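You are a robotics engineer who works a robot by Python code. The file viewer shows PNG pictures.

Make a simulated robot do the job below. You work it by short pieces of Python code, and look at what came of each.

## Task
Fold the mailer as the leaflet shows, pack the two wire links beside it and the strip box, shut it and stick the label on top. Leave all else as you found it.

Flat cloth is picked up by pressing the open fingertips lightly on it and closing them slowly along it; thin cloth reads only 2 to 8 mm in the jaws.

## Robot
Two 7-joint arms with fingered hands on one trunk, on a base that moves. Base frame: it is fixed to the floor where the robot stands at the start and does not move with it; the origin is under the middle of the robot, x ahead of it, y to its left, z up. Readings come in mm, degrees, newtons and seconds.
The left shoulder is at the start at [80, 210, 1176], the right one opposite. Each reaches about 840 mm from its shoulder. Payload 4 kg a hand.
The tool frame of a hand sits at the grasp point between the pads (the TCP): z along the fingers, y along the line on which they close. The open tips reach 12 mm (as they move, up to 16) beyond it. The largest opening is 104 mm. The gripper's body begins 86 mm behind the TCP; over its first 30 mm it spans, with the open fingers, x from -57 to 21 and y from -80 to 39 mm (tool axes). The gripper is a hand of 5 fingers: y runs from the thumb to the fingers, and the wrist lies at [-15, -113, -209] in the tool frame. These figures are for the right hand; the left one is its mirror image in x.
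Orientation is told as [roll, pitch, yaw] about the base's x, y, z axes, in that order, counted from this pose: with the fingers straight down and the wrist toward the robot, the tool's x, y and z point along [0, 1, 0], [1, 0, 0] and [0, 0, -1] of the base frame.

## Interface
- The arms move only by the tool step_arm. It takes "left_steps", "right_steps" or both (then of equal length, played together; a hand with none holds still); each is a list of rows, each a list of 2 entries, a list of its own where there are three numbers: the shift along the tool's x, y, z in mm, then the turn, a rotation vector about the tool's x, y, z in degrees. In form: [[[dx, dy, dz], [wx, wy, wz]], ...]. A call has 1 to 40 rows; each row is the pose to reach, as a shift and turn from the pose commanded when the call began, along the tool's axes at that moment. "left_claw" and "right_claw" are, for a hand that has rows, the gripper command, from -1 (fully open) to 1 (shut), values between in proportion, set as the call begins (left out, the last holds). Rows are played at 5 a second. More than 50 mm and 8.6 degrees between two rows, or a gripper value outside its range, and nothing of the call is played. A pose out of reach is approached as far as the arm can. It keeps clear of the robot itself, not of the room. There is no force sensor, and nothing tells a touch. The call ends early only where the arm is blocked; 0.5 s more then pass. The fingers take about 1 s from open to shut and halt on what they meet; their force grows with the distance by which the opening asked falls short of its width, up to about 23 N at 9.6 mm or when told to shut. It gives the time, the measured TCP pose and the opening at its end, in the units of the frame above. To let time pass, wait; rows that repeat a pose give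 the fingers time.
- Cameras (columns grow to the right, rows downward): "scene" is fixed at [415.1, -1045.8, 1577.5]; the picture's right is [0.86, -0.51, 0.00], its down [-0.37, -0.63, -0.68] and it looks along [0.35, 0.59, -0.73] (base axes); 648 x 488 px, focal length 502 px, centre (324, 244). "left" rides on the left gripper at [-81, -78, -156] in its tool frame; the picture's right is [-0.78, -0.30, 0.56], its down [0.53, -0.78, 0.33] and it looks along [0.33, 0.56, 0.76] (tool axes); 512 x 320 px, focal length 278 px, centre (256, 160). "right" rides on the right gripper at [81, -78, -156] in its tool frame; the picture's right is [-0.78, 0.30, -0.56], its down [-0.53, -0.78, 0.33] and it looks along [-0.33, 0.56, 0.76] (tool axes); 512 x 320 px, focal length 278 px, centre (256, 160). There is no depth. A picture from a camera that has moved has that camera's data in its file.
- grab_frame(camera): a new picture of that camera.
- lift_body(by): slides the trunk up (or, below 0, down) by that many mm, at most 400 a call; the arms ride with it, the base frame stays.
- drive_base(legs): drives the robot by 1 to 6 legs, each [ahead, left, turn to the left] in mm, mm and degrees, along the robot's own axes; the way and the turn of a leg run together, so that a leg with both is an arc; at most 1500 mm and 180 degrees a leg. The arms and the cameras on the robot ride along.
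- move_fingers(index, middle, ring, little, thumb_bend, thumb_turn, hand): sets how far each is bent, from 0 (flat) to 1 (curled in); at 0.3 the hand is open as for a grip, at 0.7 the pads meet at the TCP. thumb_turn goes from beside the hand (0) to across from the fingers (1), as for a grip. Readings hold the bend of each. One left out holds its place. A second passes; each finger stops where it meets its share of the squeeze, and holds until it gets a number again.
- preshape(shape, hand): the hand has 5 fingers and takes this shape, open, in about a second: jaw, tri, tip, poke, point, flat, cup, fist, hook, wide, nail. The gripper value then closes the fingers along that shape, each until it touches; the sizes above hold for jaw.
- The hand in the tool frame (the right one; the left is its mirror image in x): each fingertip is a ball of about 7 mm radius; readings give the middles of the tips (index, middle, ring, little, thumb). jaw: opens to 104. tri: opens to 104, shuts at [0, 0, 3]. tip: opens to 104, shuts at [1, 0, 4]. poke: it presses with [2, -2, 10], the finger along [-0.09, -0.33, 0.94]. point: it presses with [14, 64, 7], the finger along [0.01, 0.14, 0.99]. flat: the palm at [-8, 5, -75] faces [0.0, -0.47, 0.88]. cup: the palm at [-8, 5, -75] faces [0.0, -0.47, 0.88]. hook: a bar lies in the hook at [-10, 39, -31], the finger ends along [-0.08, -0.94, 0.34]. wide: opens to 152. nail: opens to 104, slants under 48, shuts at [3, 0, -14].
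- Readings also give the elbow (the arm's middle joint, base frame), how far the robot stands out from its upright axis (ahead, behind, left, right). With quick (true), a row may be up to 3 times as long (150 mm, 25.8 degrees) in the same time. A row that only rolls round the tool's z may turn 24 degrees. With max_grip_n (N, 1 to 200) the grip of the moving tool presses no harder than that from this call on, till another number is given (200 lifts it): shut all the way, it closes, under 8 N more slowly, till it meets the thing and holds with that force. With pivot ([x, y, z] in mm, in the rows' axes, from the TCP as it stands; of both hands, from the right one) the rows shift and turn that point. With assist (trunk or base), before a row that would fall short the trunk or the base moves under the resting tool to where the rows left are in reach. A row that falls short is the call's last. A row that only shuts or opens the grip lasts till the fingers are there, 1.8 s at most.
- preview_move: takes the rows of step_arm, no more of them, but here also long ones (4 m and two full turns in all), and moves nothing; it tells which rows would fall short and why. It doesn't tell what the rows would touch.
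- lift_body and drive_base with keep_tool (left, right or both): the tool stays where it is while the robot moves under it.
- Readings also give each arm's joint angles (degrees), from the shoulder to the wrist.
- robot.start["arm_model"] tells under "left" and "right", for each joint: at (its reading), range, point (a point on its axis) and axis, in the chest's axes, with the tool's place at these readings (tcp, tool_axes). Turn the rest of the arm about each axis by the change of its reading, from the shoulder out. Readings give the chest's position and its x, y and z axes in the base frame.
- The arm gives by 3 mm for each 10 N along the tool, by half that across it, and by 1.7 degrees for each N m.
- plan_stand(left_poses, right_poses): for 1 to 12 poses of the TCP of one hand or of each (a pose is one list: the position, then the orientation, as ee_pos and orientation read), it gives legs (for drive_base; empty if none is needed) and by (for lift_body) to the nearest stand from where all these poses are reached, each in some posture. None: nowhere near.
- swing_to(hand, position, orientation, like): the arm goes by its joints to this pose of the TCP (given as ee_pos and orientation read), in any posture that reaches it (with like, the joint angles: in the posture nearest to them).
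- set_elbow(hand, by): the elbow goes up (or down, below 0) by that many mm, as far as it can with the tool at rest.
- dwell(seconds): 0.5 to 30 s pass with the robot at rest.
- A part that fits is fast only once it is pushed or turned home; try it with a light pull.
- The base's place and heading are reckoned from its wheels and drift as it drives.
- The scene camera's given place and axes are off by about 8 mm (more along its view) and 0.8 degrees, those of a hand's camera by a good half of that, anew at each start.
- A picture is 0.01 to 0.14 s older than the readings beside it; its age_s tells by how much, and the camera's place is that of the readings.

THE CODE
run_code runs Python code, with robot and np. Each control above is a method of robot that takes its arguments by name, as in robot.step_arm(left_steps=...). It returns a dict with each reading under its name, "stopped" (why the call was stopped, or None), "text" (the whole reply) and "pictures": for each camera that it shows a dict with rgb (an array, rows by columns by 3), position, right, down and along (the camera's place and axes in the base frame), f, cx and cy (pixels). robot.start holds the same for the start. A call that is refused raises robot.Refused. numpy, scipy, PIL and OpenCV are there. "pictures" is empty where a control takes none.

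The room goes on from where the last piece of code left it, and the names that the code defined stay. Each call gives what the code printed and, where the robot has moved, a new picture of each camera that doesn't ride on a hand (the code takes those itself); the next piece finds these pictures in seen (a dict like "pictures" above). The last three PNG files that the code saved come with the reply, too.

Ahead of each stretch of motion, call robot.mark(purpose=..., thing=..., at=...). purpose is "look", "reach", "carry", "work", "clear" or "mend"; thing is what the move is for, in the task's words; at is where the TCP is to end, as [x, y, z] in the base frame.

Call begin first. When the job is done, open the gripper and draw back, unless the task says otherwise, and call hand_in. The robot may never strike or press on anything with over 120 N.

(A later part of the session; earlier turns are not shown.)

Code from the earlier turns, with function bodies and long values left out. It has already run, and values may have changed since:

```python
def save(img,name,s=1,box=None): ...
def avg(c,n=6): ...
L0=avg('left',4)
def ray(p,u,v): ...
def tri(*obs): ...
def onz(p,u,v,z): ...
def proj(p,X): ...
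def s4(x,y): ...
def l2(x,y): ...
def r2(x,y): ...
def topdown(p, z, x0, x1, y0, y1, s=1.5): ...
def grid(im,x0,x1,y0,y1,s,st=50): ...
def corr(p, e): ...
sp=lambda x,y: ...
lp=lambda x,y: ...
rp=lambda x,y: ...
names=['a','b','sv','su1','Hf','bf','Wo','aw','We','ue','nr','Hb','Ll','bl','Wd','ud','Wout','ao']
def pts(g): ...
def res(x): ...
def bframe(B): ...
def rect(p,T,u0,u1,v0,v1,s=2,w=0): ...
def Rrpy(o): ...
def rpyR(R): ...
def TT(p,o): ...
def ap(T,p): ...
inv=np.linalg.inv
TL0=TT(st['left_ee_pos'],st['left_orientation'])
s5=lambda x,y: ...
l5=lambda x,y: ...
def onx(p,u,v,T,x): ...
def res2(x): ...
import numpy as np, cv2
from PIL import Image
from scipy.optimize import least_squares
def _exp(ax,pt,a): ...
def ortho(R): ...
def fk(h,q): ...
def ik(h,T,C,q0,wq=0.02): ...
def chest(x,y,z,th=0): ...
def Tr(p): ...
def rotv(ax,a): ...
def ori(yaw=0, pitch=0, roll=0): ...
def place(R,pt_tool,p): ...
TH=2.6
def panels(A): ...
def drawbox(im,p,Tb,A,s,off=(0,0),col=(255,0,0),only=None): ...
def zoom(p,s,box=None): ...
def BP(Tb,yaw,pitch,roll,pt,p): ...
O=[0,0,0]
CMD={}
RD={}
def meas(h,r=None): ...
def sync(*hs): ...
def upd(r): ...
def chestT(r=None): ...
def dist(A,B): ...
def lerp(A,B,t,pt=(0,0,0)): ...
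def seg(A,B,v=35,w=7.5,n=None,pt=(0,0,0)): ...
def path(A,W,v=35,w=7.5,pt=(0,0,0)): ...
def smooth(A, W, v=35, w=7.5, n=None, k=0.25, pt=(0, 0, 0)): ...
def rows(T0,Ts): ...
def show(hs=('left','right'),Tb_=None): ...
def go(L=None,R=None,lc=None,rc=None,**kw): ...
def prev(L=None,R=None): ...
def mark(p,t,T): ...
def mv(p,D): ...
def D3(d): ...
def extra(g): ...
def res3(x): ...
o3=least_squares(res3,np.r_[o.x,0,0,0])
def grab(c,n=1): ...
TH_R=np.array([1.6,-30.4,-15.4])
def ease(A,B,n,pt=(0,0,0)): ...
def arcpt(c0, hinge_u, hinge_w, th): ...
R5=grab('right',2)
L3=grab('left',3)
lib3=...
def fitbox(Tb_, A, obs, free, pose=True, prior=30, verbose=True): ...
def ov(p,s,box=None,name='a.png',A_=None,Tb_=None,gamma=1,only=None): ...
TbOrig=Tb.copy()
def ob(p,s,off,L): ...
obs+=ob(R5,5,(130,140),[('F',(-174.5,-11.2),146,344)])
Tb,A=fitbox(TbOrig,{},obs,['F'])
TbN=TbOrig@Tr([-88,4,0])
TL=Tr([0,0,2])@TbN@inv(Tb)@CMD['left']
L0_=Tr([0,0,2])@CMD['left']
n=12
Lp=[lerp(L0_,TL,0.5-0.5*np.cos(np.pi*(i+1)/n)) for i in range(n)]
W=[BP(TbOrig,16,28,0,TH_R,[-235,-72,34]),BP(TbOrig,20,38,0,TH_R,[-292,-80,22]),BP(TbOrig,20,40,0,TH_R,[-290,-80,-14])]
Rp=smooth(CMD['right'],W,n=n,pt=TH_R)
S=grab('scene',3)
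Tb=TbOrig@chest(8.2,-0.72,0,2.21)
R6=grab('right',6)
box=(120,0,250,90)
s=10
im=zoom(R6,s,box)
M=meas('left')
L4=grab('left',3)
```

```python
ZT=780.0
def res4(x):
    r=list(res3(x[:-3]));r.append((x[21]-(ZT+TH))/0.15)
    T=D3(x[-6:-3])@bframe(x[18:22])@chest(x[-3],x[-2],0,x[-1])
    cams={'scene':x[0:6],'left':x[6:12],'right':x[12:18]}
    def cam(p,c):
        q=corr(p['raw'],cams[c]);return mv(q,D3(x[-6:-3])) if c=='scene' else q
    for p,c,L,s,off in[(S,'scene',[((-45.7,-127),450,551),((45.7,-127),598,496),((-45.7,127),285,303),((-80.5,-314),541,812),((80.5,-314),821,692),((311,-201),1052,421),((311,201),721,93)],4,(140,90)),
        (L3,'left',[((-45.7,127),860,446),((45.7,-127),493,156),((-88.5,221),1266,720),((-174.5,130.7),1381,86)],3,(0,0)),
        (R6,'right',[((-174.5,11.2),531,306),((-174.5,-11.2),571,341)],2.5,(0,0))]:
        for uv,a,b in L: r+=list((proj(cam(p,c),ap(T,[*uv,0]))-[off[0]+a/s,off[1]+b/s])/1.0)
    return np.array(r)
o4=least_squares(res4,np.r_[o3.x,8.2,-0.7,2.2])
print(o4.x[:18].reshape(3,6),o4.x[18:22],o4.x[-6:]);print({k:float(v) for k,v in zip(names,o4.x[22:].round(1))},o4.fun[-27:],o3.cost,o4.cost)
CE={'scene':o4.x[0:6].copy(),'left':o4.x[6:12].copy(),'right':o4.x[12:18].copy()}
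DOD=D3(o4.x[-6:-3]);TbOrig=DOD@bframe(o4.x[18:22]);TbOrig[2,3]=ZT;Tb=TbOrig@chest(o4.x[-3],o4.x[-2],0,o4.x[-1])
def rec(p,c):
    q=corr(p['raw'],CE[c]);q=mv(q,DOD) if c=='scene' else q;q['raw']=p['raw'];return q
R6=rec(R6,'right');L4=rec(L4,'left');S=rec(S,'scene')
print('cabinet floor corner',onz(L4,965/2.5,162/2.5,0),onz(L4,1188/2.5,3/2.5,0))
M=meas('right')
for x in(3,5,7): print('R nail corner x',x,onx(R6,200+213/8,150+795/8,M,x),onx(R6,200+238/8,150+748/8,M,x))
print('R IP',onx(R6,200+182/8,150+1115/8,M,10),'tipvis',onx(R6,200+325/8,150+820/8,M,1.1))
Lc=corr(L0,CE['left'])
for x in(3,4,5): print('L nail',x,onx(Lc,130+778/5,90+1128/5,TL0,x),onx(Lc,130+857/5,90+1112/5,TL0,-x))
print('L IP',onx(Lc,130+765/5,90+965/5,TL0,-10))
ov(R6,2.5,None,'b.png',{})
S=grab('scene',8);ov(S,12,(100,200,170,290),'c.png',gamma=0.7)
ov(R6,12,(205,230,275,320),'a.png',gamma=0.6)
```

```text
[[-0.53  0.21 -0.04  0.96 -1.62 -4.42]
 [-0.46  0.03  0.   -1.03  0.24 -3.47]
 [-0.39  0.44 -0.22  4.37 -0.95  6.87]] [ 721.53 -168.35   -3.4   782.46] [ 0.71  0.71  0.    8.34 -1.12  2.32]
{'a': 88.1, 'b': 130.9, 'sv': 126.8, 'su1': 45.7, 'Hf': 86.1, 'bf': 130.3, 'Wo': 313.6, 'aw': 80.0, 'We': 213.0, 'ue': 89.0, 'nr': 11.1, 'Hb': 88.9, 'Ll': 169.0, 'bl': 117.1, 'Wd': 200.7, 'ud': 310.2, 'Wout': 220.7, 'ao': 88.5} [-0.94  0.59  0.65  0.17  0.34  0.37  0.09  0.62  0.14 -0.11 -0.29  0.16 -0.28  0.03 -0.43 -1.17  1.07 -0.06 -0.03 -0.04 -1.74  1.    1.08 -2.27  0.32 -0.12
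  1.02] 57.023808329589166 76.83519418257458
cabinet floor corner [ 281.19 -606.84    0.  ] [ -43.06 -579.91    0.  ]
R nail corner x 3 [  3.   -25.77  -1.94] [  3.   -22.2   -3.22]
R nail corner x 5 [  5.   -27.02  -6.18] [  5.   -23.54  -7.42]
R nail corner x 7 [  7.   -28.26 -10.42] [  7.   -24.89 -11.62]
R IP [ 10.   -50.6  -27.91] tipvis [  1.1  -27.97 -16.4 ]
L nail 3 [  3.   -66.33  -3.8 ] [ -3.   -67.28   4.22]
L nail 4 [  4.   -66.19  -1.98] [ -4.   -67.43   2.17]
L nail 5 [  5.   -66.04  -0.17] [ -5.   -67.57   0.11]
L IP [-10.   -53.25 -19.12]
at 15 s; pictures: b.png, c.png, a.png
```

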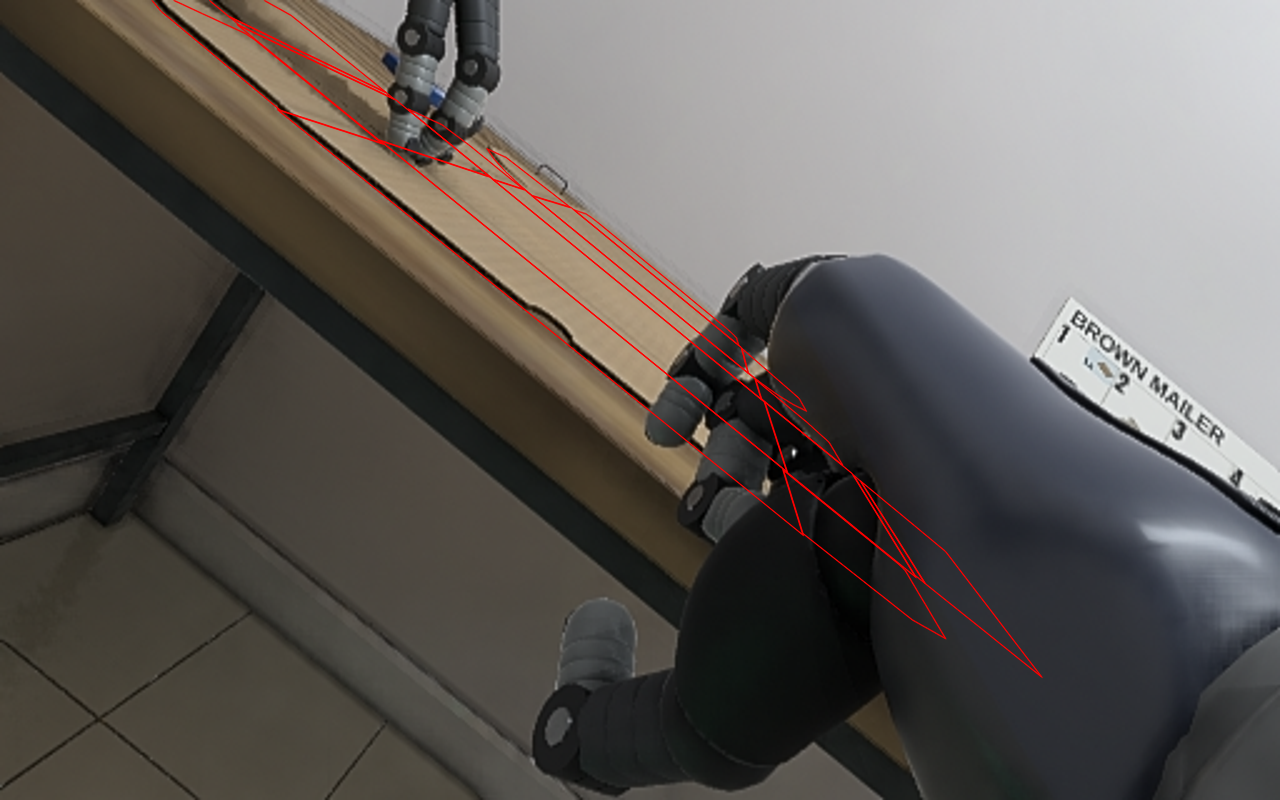

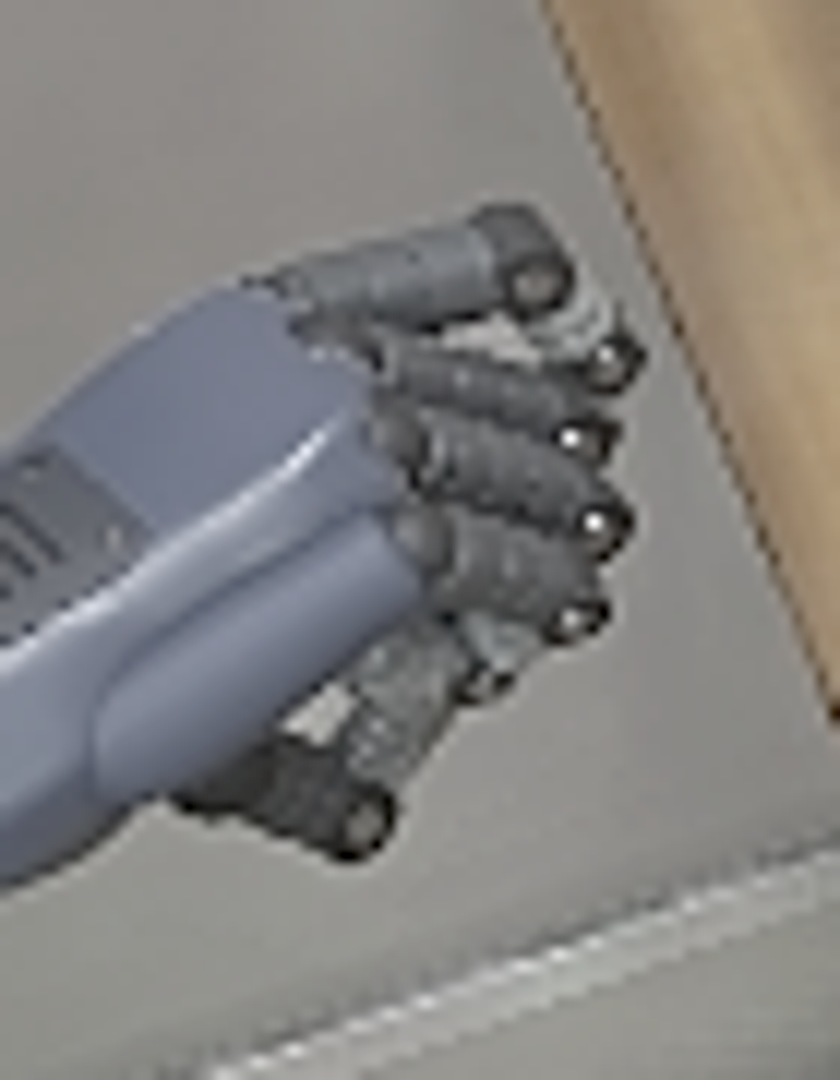

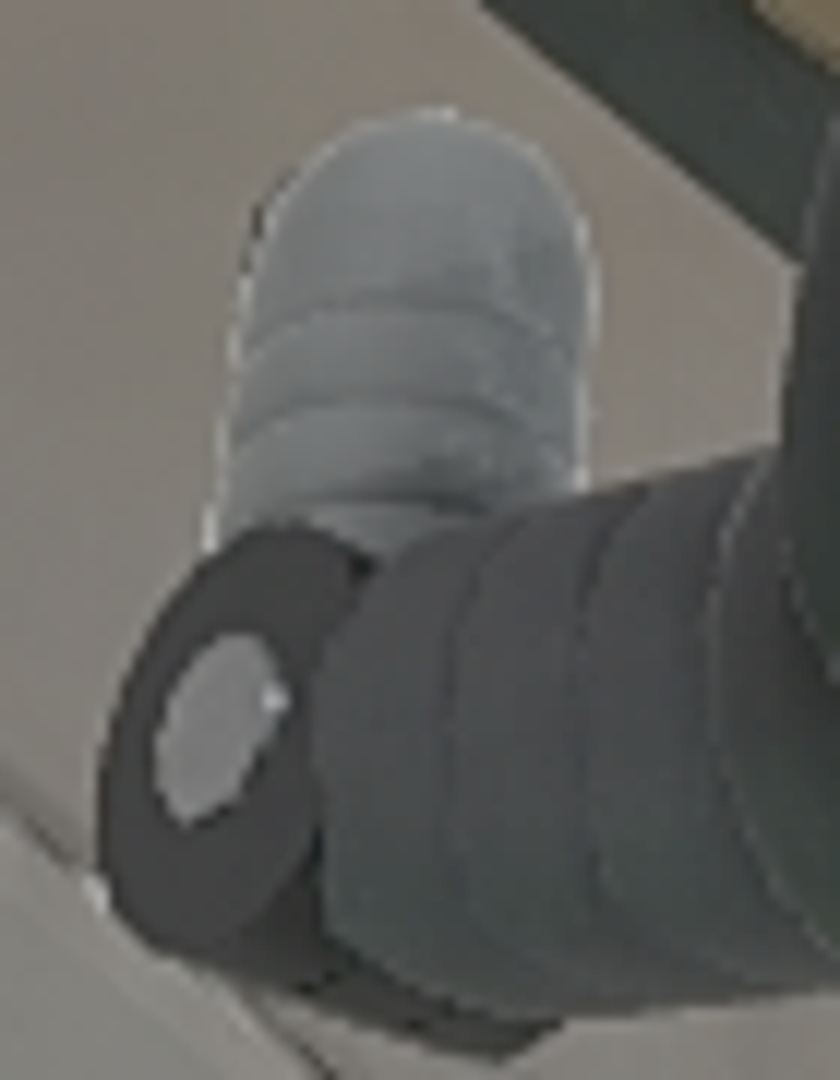

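```python
Lup=Tr([0,0,22])@CMD['left']
TLh=BP(Tb,-90,0,0,O,[-8,140,24])
Lp=smooth(CMD['left'],[Lup,BP(Tb,-90,0,0,O,[-30,145,36]),TLh],n=9)
TH2=np.array([1.2,-36,-11.5])
W=[BP(Tb,15,25,0,TH2,[-268,-76,30]),BP(Tb,10,7,0,TH2,[-215,-62,32]),BP(Tb,8,7,0,TH2,[-192,-60,18])]
Rp=smooth(CMD['right'],W,n=9,pt=TH2)
mark('mend','mailer front wall',W[-1])
go(Lp,Rp,rc=1-2*56/104)
upd(robot.preshape(shape='wide',hand='left'));show()
R7=grab('right',3);ov(R7,6,(180,130,330,320),'a.png',gamma=0.7)
S=grab('scene',6);ov(S,10,(130,180,230,270),'c.png',gamma=0.8)
```

```text
left tcp(box) [ -9.  142.6  24.1] err [-1.   2.6  0.1] [-0.2 -0.2 -0. ] gap 149.3 wide bend [0.15, 0.16, 0.14, 0.04, 0.0, 1.0]
   tips tool [[-5.9, 81.9, -13.2], [10.7, 81.9, -11.6], [27.8, 81.3, -15.3], [45.5, 74.1, -33.2], [-0.6, -82.3, -12.8]]
   tips box [[-15.0, 60.8, 37.6], [1.6, 60.7, 36.0], [18.7, 61.4, 39.8], [36.4, 68.6, 57.7], [-9.6, 225.0, 36.6]]
   q [4.0, 37.8, -2.6, 65.4, 39.5, -99.9, -81.8] elbow [454.3, 93.7, 926.0]
right tcp(box) [-155.8  -55.7   10.5] err [-0.7  0.3 -0.5] [-0.1 -0.  -0. ] gap 55.5 nail bend [0.53, 0.93, 0.95, 0.96, 0.38, 1.0]
   tips tool [[0.6, 35.3, -7.0], [-9.4, -3.1, -47.3], [-24.5, -7.4, -54.9], [-36.2, -8.0, -61.8], [0.3, -36.0, -9.0]]
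   tips box [[-122.0, -50.3, 21.7], [-163.2, -66.1, 57.1], [-166.3, -81.8, 64.1], [-166.1, -93.6, 70.9], [-192.3, -60.5, 15.0]]
   q [32.5, -23.1, -44.3, 119.0, -12.9, -57.5, -4.9] elbow [144.1, -260.0, 902.9]
clock 18.0 chest [194.1, -113.3, 1177.1]
at 18 s; pictures: scene, a.png, c.png
```

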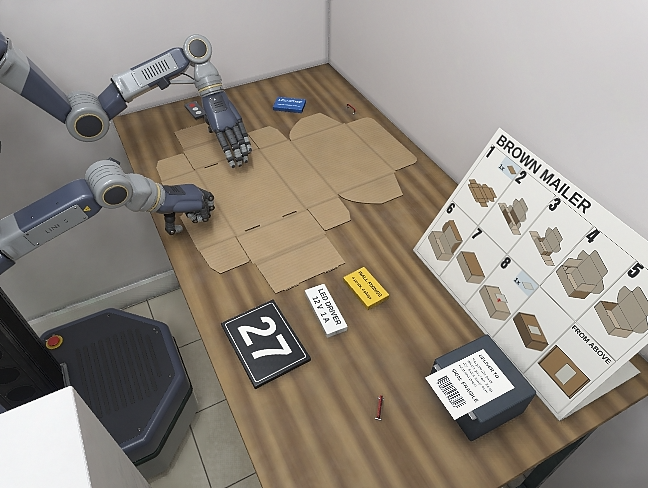

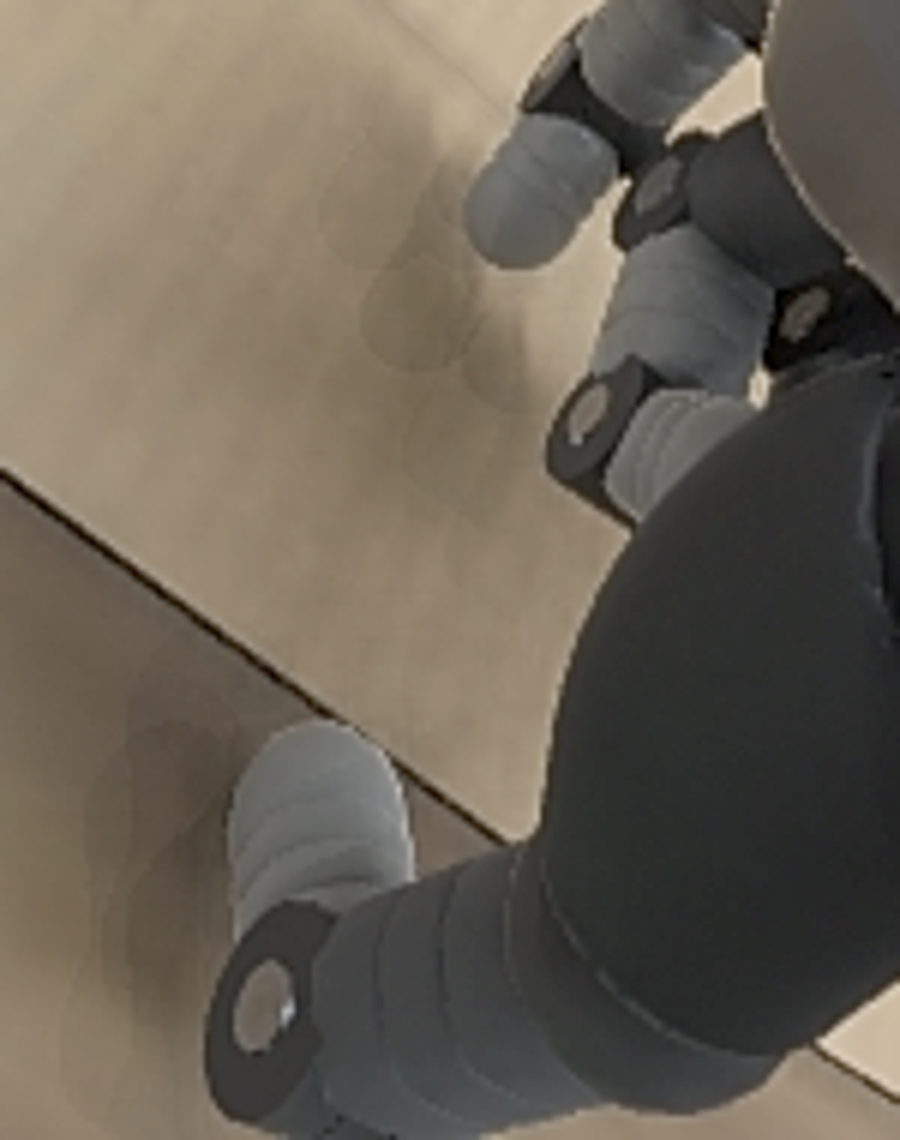

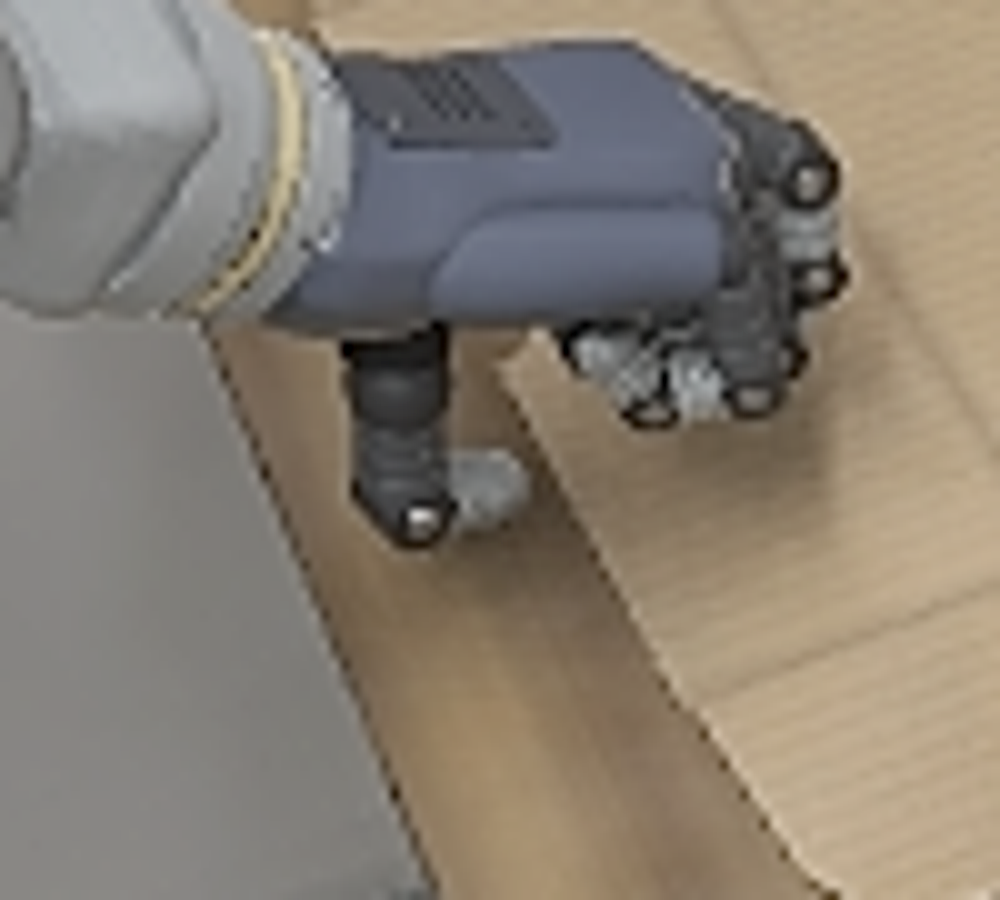

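```python
M=meas('right');ip=onx(R7,180+265/6,130+1005/6,M,10);TH2=np.array([0.3,-36,-9.0])
sl=np.degrees(np.arctan2(TH2[1]-ip[1],TH2[2]-ip[2]))-4;print(ip,sl)
pit=float(np.clip(47-sl,7,18));print(pit)
TLp=BP(Tb,-90,0,0,O,[-8,138,-8])
Ta=BP(Tb,8,pit,0,TH2,[-187,-60,6.3]);Tc=BP(Tb,8,pit,0,TH2,[-176,-60,6.3])
mark('work','mailer front wall',Tc)
go(ease(CMD['left'],TLp,5),ease(CMD['right'],Ta,5,TH2));show()
R8=grab('right',2)
go(None,seg(Ta,Tc,n=3));show()
R9=grab('right',2)
Image.fromarray(np.concatenate([zoom(p,5,(170,160,320,320)) for p in(R8,R9)],1)).save('a.png')
S=grab('scene',6);ov(S,10,(130,180,230,270),'c.png',gamma=0.8)
```

```text
[ 10.   -53.35 -29.33] 36.48325487741467
10.516745122585327
left tcp(box) [ -6.5 139.7  -5.8] err [1.5 1.7 2.2] [-0.5 -0.4 -0. ] gap 152.2 wide bend [0.14, 0.16, 0.13, 0.02, 0.0, 1.0]
   tips tool [[-6.2, 83.2, -15.5], [11.0, 83.2, -13.8], [27.7, 82.9, -17.0], [44.8, 75.1, -34.7], [0.7, -84.2, -15.1]]
   tips box [[-12.9, 56.6, 10.4], [4.3, 56.6, 8.8], [21.0, 56.9, 12.1], [38.0, 64.8, 29.9], [-5.9, 224.0, 8.6]]
   q [3.8, 36.4, -2.7, 61.5, 39.3, -95.4, -84.9] elbow [447.5, 94.7, 920.6]
right tcp(box) [-152.5  -54.2    5.6] err [-2.2  0.9  1.6] [0.1 0.1 0.1] gap 55.5 nail bend [0.53, 0.93, 0.95, 0.96, 0.38, 1.0]
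   tips tool [[0.6, 35.3, -7.0], [-9.4, -3.1, -47.3], [-24.5, -7.4, -54.9], [-36.2, -8.0, -61.8], [0.3, -36.0, -9.0]]
   tips box [[-119.5, -48.9, 18.9], [-162.6, -65.2, 51.5], [-166.1, -81.0, 58.2], [-166.2, -92.8, 64.9], [-189.2, -59.2, 8.0]]
   q [31.0, -25.5, -41.2, 117.7, -11.6, -50.3, -6.7] elbow [131.7, -256.4, 912.0]
clock 19.5 chest [194.0, -111.5, 1176.0]
left tcp(box) [ -6.5 139.7  -5.4] err [1.5 1.7 2.6] [-0.7 -0.5 -0. ] gap 151.9 wide bend [0.14, 0.16, 0.13, 0.02, 0.0, 1.0]
   tips tool [[-6.2, 83.2, -15.5], [11.3, 83.5, -12.6], [27.7, 82.9, -17.0], [44.8, 75.1, -34.7], [0.7, -84.2, -15.1]]
   tips box [[-12.9, 56.7, 11.1], [4.6, 56.3, 8.3], [21.0, 57.0, 12.9], [37.9, 65.0, 30.6], [-5.9, 224.0, 8.7]]
   q [3.8, 36.4, -2.6, 61.3, 39.5, -95.3, -85.1] elbow [447.5, 94.7, 920.6]
right tcp(box) [-144.   -54.2    6.4] err [-4.7  1.   2.4] [0.1 0.3 0.1] gap 55.9 nail bend [0.53, 0.93, 0.95, 0.96, 0.38, 1.0]
   tips tool [[0.6, 35.3, -7.0], [-9.4, -3.1, -47.3], [-24.5, -7.4, -54.9], [-36.2, -8.0, -61.8], [1.0, -36.5, -9.1]]
   tips box [[-110.9, -48.9, 19.5], [-154.0, -65.2, 52.4], [-157.4, -80.9, 59.1], [-157.5, -92.8, 65.7], [-181.3, -58.5, 8.9]]
   q [32.1, -22.5, -43.1, 116.5, -11.5, -52.3, -5.0] elbow [146.6, -264.5, 905.4]
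clock 20.6 chest [193.5, -112.2, 1176.3]
at 21 s; pictures: scene, a.png, c.png
```

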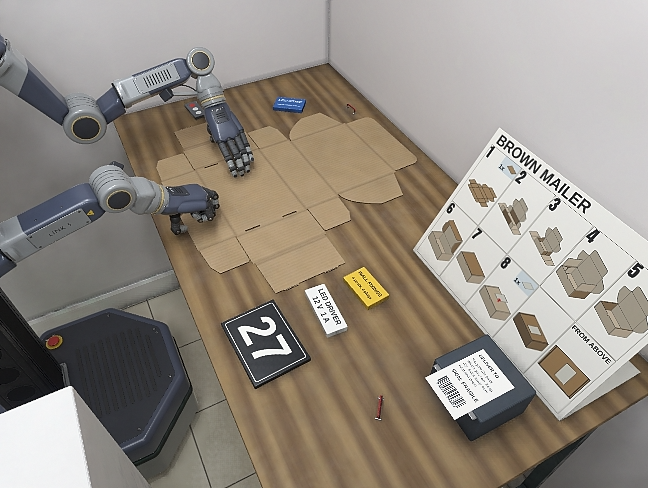

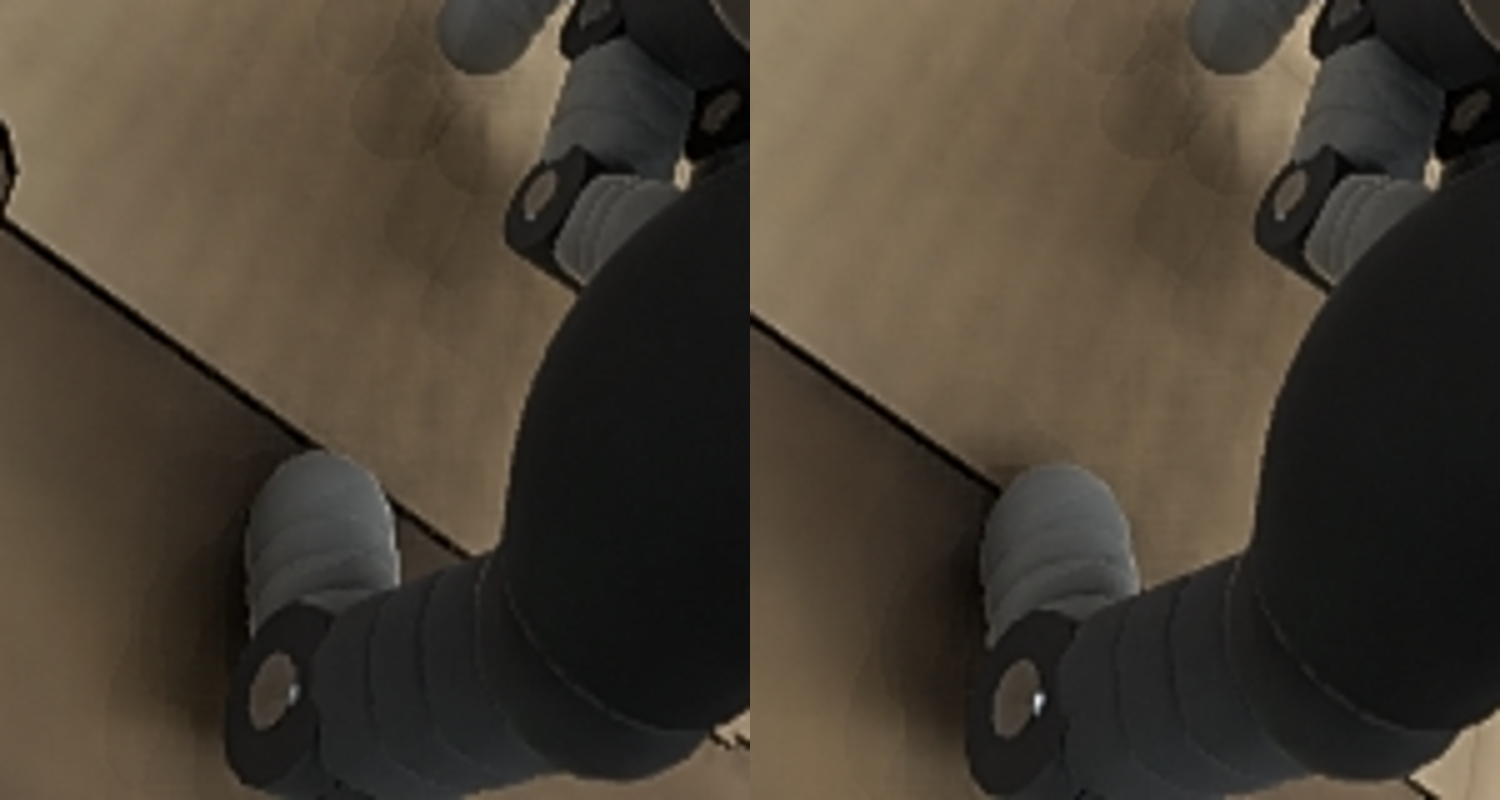

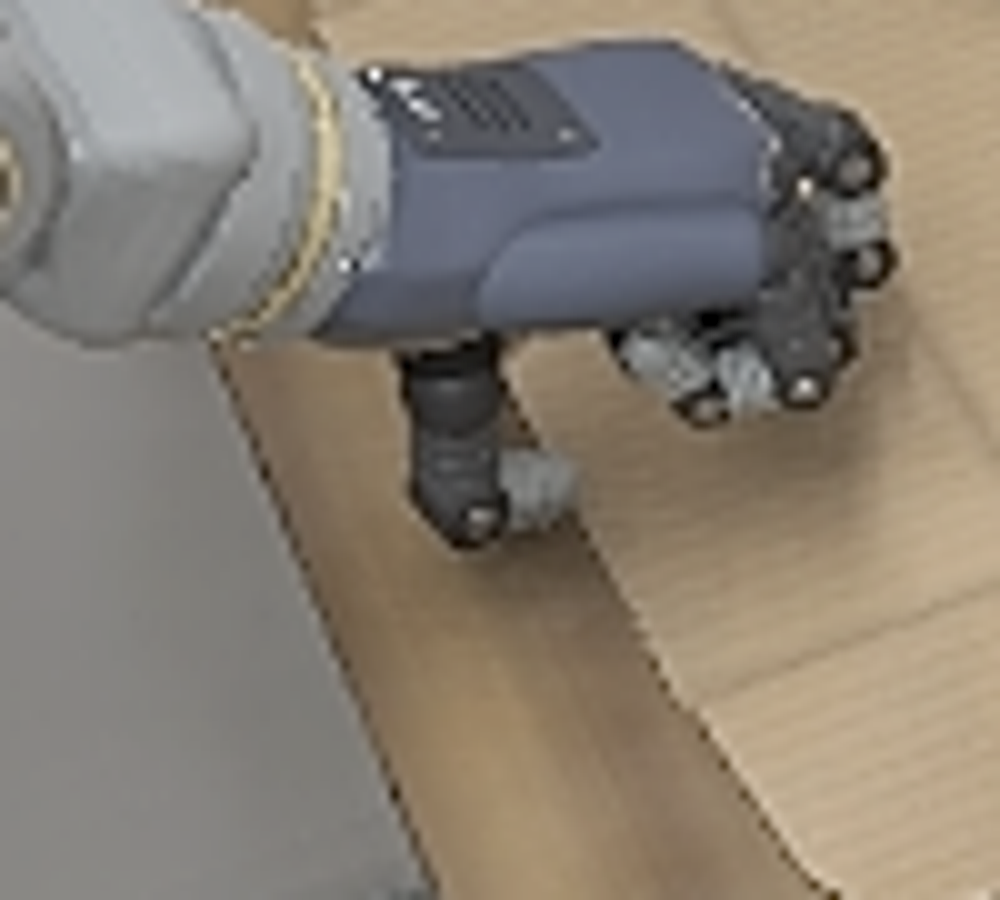

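```python
HG=np.array([-86.5,0,1.3])
def fw(th,r,n=0,v=-60):
    # point at radius r from the front crease, n outside the wall's mid-plane
    t=np.radians(th);return np.array([HG[0]-r*np.cos(t)-n*np.sin(t),v,HG[2]+r*np.sin(t)-n*np.cos(t)])
nail=np.array([6.8,0,-7.7])
P_=[BP(Tb,8,pit,0,TH2,fw(th,83.0)-nail) for th in (0.3,2.5,5.5,9,13)]
go(None,P_);show()
R9=grab('right',2);ov(R9,2.5,None,'a.png',{'F':13},only=['F','eFR','base'])
S=grab('scene',6);ov(S,10,(130,180,230,280),'c.png',gamma=0.8)
```

```text
left tcp(box) [ -6.4 139.2  -4.4] err [1.6 1.2 3.6] [-0.7 -0.5  0.1] gap 151.9 wide bend [0.14, 0.16, 0.13, 0.01, 0.0, 1.0]
   tips tool [[-6.2, 83.2, -15.5], [11.3, 83.5, -12.6], [27.7, 82.9, -17.0], [44.9, 75.5, -36.7], [0.7, -84.2, -15.1]]
   tips box [[-12.6, 56.1, 12.1], [4.9, 55.8, 9.3], [21.2, 56.5, 13.9], [38.3, 64.2, 33.6], [-6.0, 223.5, 9.7]]
   q [3.8, 36.3, -2.7, 61.7, 39.4, -95.4, -84.8] elbow [447.5, 94.7, 920.6]
right tcp(box) [-138.5  -53.7   26.8] err [-1.1  1.5  1.4] [ 0.2 -0.2  0.1] gap 56.3 nail bend [0.53, 0.93, 0.95, 0.96, 0.38, 1.0]
   tips tool [[0.6, 35.3, -7.0], [-9.4, -3.1, -47.3], [-24.5, -7.4, -54.9], [-36.2, -8.0, -61.8], [0.3, -36.5, -8.8]]
   tips box [[-105.5, -48.4, 40.2], [-148.9, -64.8, 72.7], [-152.3, -80.6, 79.3], [-152.5, -92.4, 85.9], [-175.7, -58.7, 28.7]]
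   q [32.5, -20.4, -45.7, 119.1, -12.5, -56.5, -3.1] elbow [154.6, -270.9, 900.3]
clock 22.2 chest [194.6, -112.0, 1177.0]
at 22 s; pictures: scene, a.png, c.png
```

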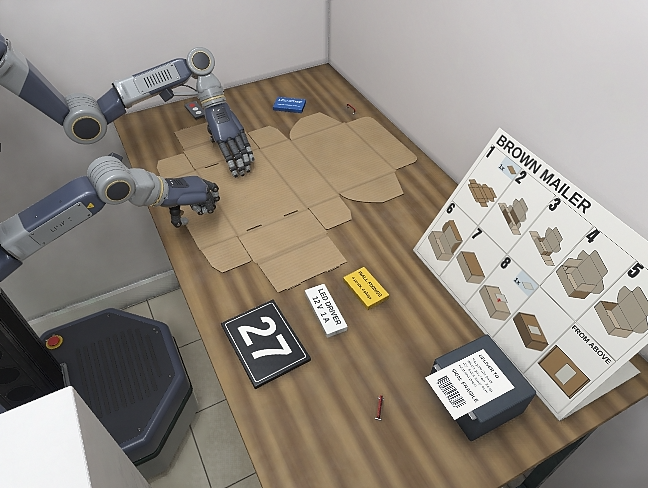

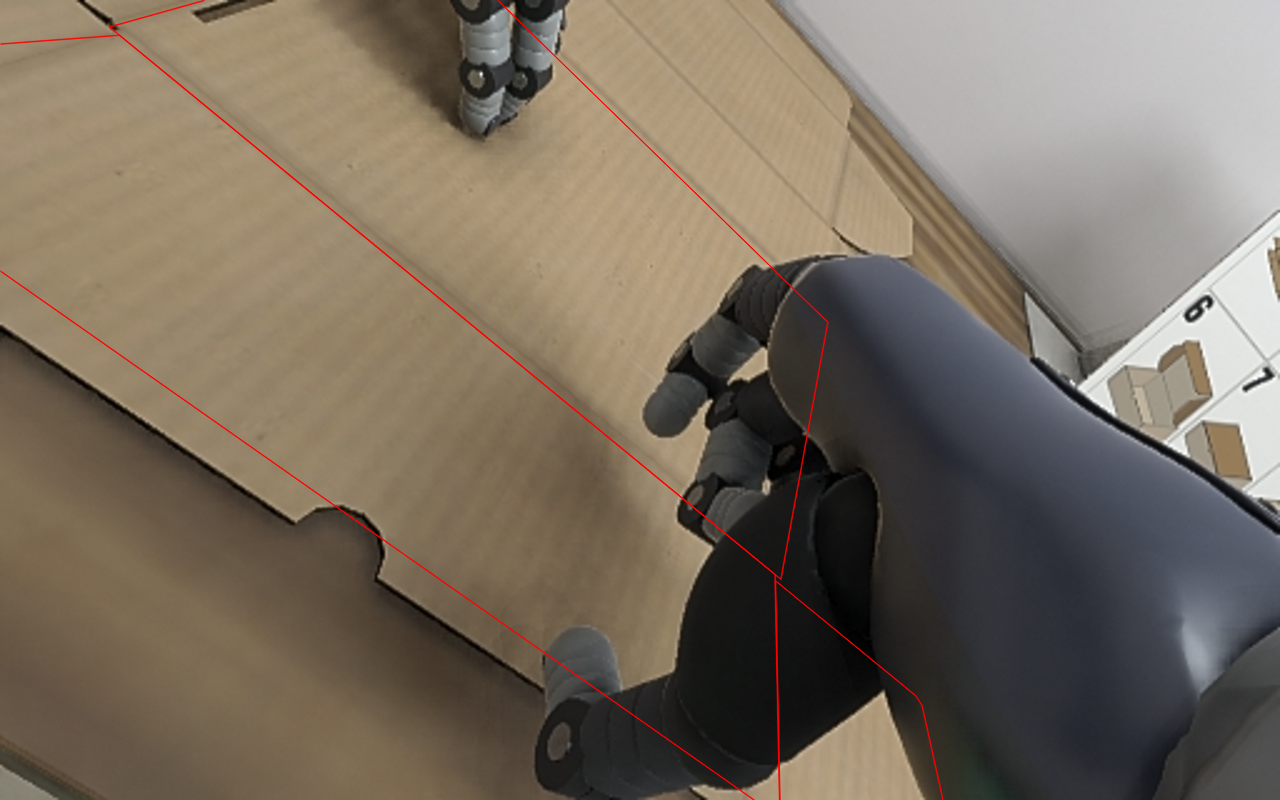

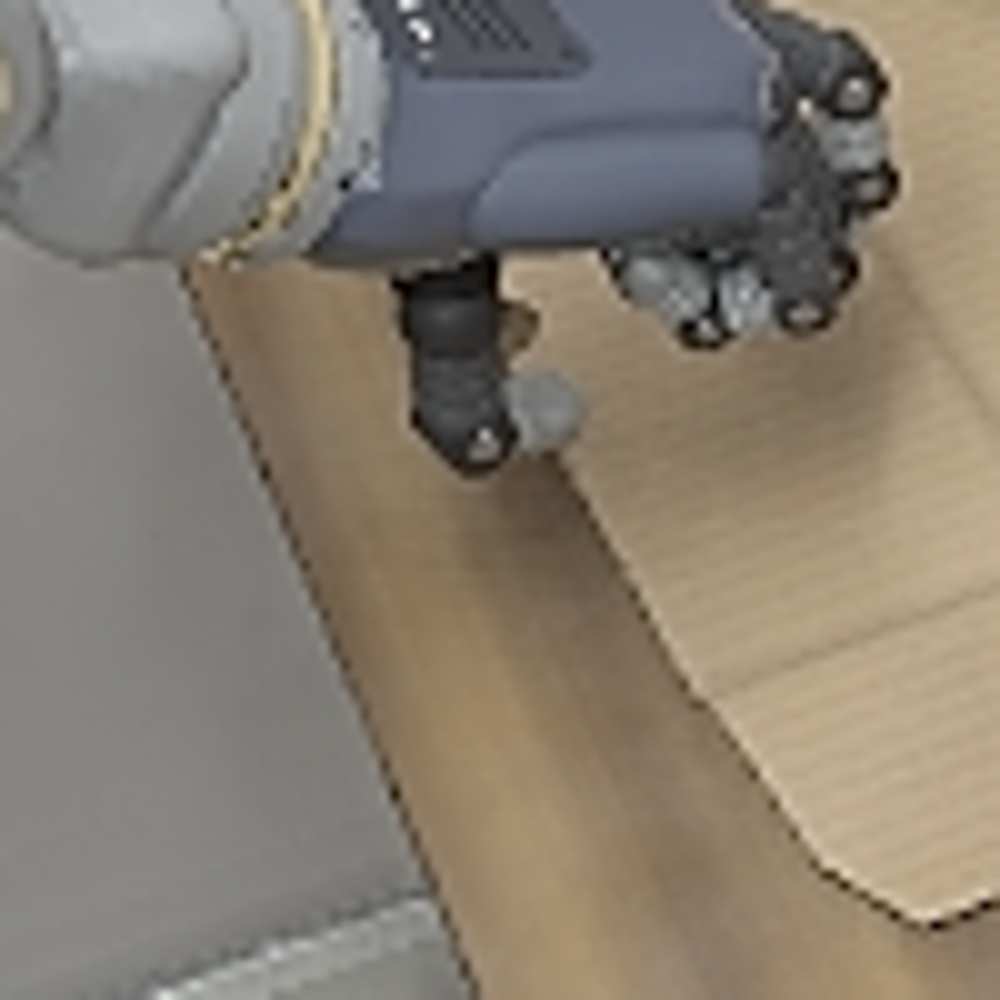

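```python
L5=grab('left',3);ov(L5,3,None,'b.png')
ov(S,4,(140,90,430,310),'c.png')
ov(R9,2.5,None,'a.png',{})
```

```text
at 22 s; pictures: b.png, c.png, a.png
```

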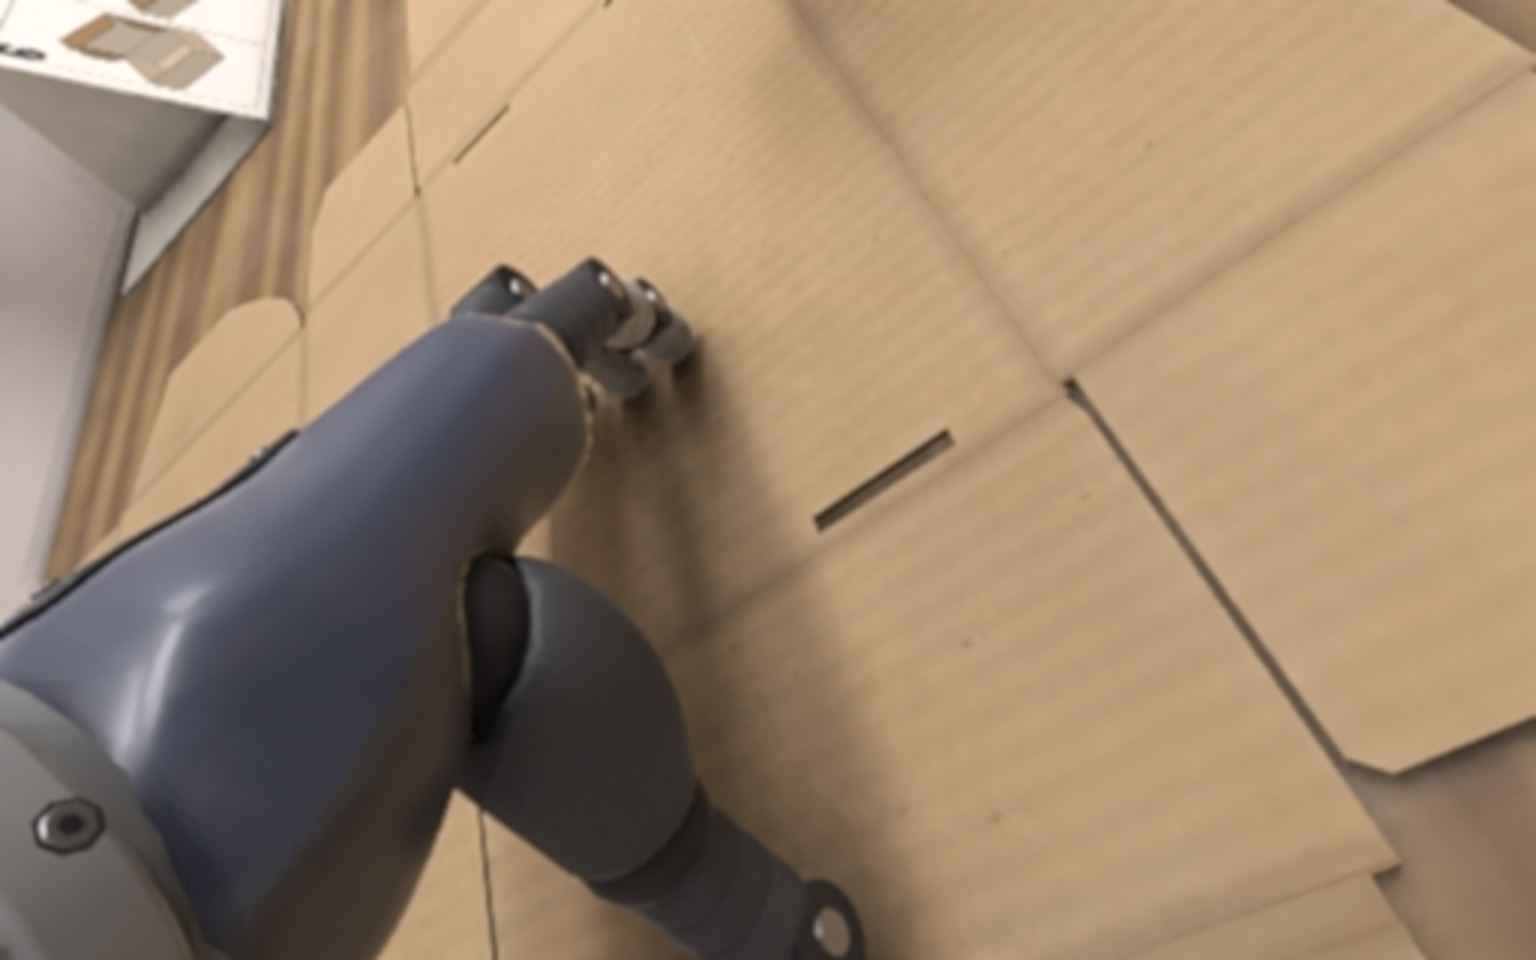

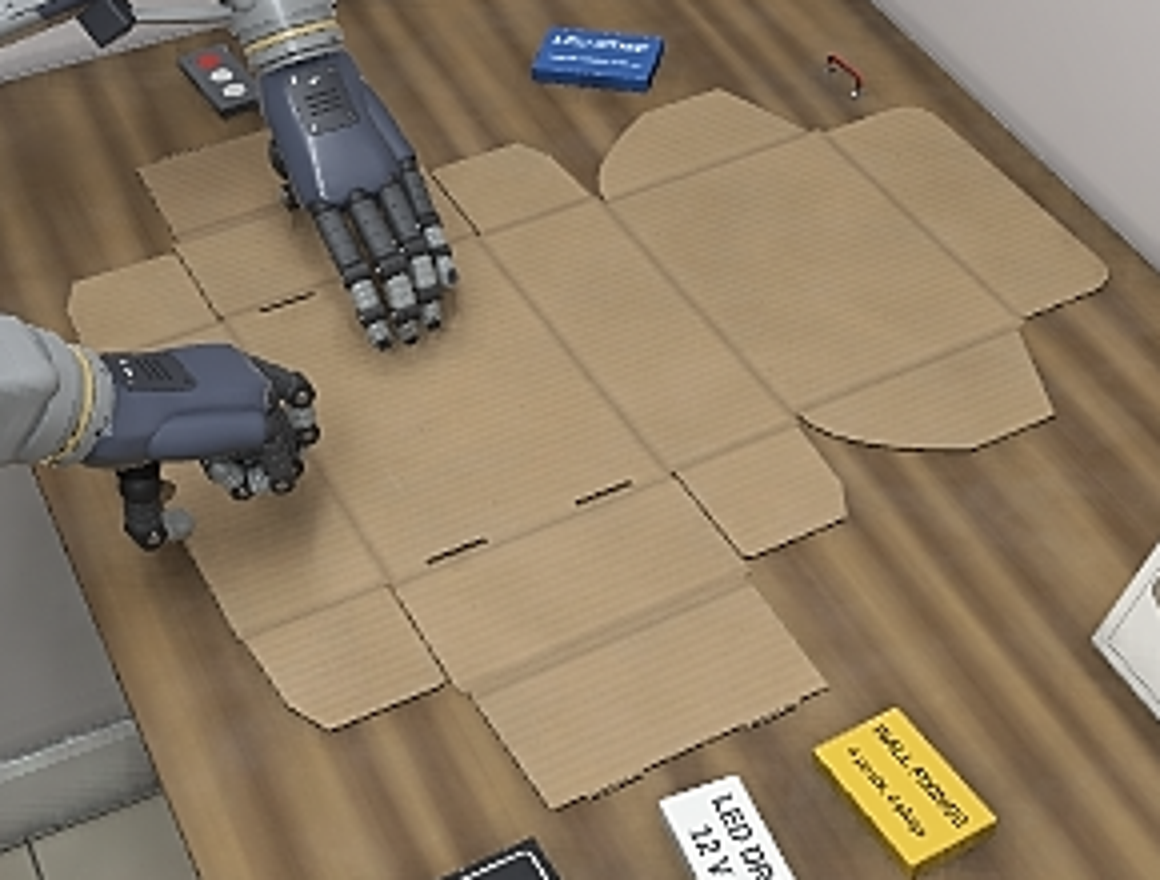

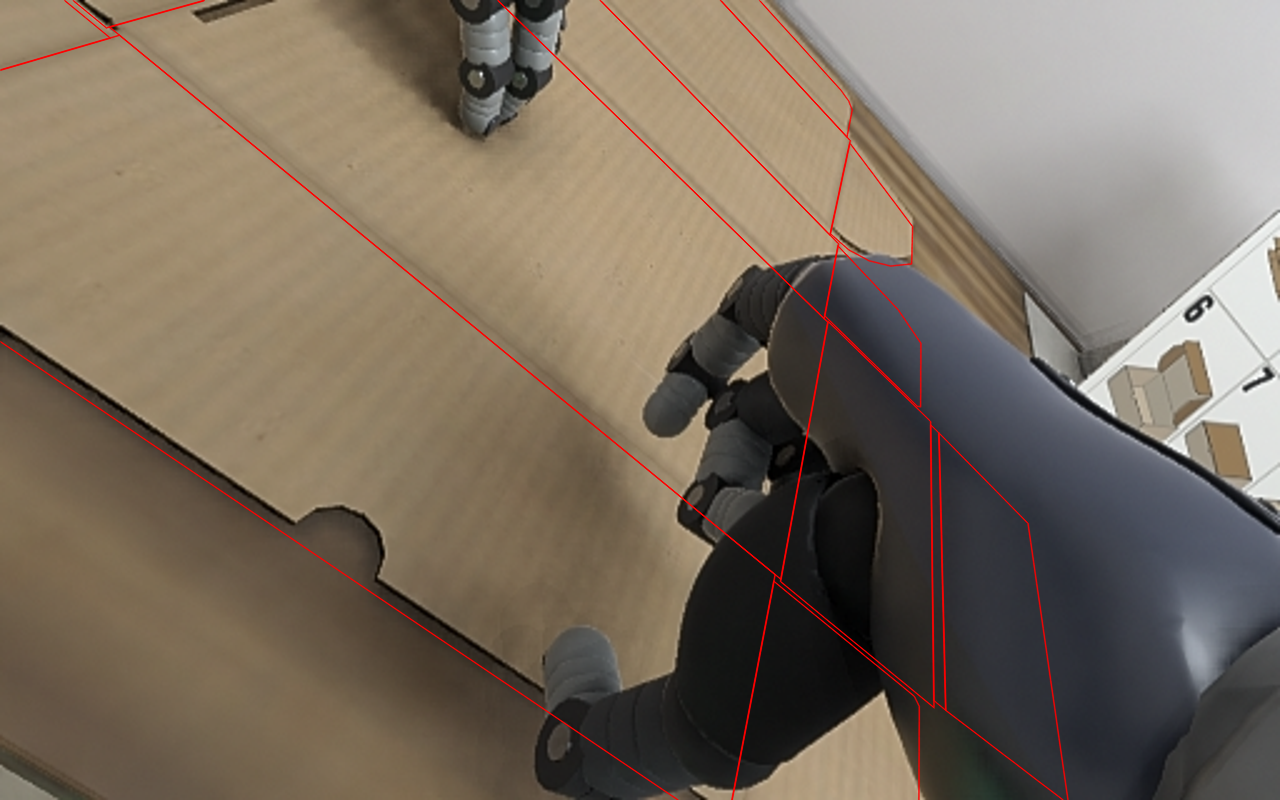

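```python
obs=ob(S,4,(140,90),[('base',(-45.7,-127),457,551),('base',(45.7,-127),603,492),('base',(-45.7,127),287,302),('iR',(-80,-313.6),552,807),('iR',(80,-313.6),827,688),('dR',(310,-201),1054,415),('dL',(310,201),719,89)])
obs+=ob(L5,3,(0,0),[('base',(-45.7,127),885,480),('base',(45.7,-127),481,134),('oL',(-88.5,220.7),1398,866)])
obs+=ob(R9,2.5,(0,0),[('F',(-174.2,11.1),295,521),('F',(-174.2,-11.1),378,578)])
Tb2,_=fitbox(Tb,{},obs,[]);D=inv(Tb)@Tb2
piv=np.linalg.solve(np.eye(2)-D[:2,:2],D[:2,3]);print('pivot',piv)
Tb=Tb2
print('edge by right cam',[ap(inv(Tb),onz(R9,x/2.5,y/2.5,ZT+2.6)).round(1) for x,y in[(378,577),(540,685)]])
def slip(s,piv=(0,220)):
    a=np.degrees(s/(piv[1]+60));return Tb@Tr([piv[0],piv[1],0])@chest(0,0,0,a)@Tr([-piv[0],-piv[1],0])
def TP(th,s,r=88,dz=0): return BP(slip(s),8,pit,0,TH2,fw(th,r)-nail+[0,0,dz])
P_=seg(CMD['right'],TP(0,0,96,6),n=2)+[TP(0,0,94,-1.6),TP(0,0,90,-1.8),TP(0,2,88,-1.8),TP(0,4,88,-1.0)]
P_+=[TP(th,s) for th,s in[(0.5,5.5),(2.5,7),(5.5,8.5),(10,10),(16,11.5),(23,13),(30,14),(38,14.8),(46,15.3),(54,15.6)]]
TLp=Tr([0,0,-2.5])@CMD['left']
mark('work','mailer front wall',P_[-1])
go([TLp],P_);show()
R9=grab('right',2);ov(R9,2.5,None,'a.png')
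S=grab('scene',6);ov(S,6,(130,130,290,290),'c.png',gamma=0.8)
```

```text
shift [2.42 1.53 0.67] {} res [ 0.3 -0.3  0.   0.2  0.1 -0.   0.6 -0.3 -0.  -1.2 -0.3 -0.6 -0.7 -0.3 -1.2  2.7  0.1  1.5 -0.7 -3.9 -1.8  1.  -2.1  0.1]
pivot [-129.37  206.84]
edge by right cam [array([-173.3,  -11.9,    2.6]), array([-173.2,  -60.8,    2.6])]
left tcp(box) [ -7.5 138.   -4.7] err [1.3 1.4 5.8] [-0.7 -0.6  0.2] gap 151.8 wide bend [0.14, 0.16, 0.13, 0.0, 0.0, 1.0]
   tips tool [[-6.2, 83.2, -15.5], [11.8, 83.4, -13.6], [27.7, 82.9, -17.0], [44.9, 75.5, -36.7], [0.7, -84.2, -15.1]]
   tips box [[-14.6, 55.1, 11.7], [3.4, 54.7, 10.0], [19.3, 55.1, 13.6], [36.3, 62.6, 33.4], [-6.3, 222.4, 9.4]]
   q [3.8, 36.2, -2.7, 61.7, 39.5, -95.2, -84.9] elbow [445.0, 94.3, 923.2]
right tcp(box) [-93.8 -60.2  78.4] err [-1.   0.5  0.5] [-0.1  0.1 -0.3] gap 55.7 nail bend [0.53, 0.93, 0.95, 0.96, 0.38, 1.0]
   tips tool [[0.6, 35.3, -7.0], [-9.4, -3.1, -47.3], [-24.5, -7.4, -54.9], [-36.2, -8.0, -61.8], [0.3, -36.5, -8.8]]
   tips box [[-61.1, -53.3, 91.7], [-103.4, -71.5, 124.4], [-106.1, -87.4, 131.1], [-105.7, -99.2, 137.8], [-130.7, -67.0, 80.5]]
   q [30.3, 2.9, -49.0, 118.5, -2.2, -73.1, 5.5] elbow [256.6, -342.1, 876.8]
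clock 25.9 chest [195.2, -113.8, 1176.0]
at 26 s; pictures: scene, a.png, c.png
```

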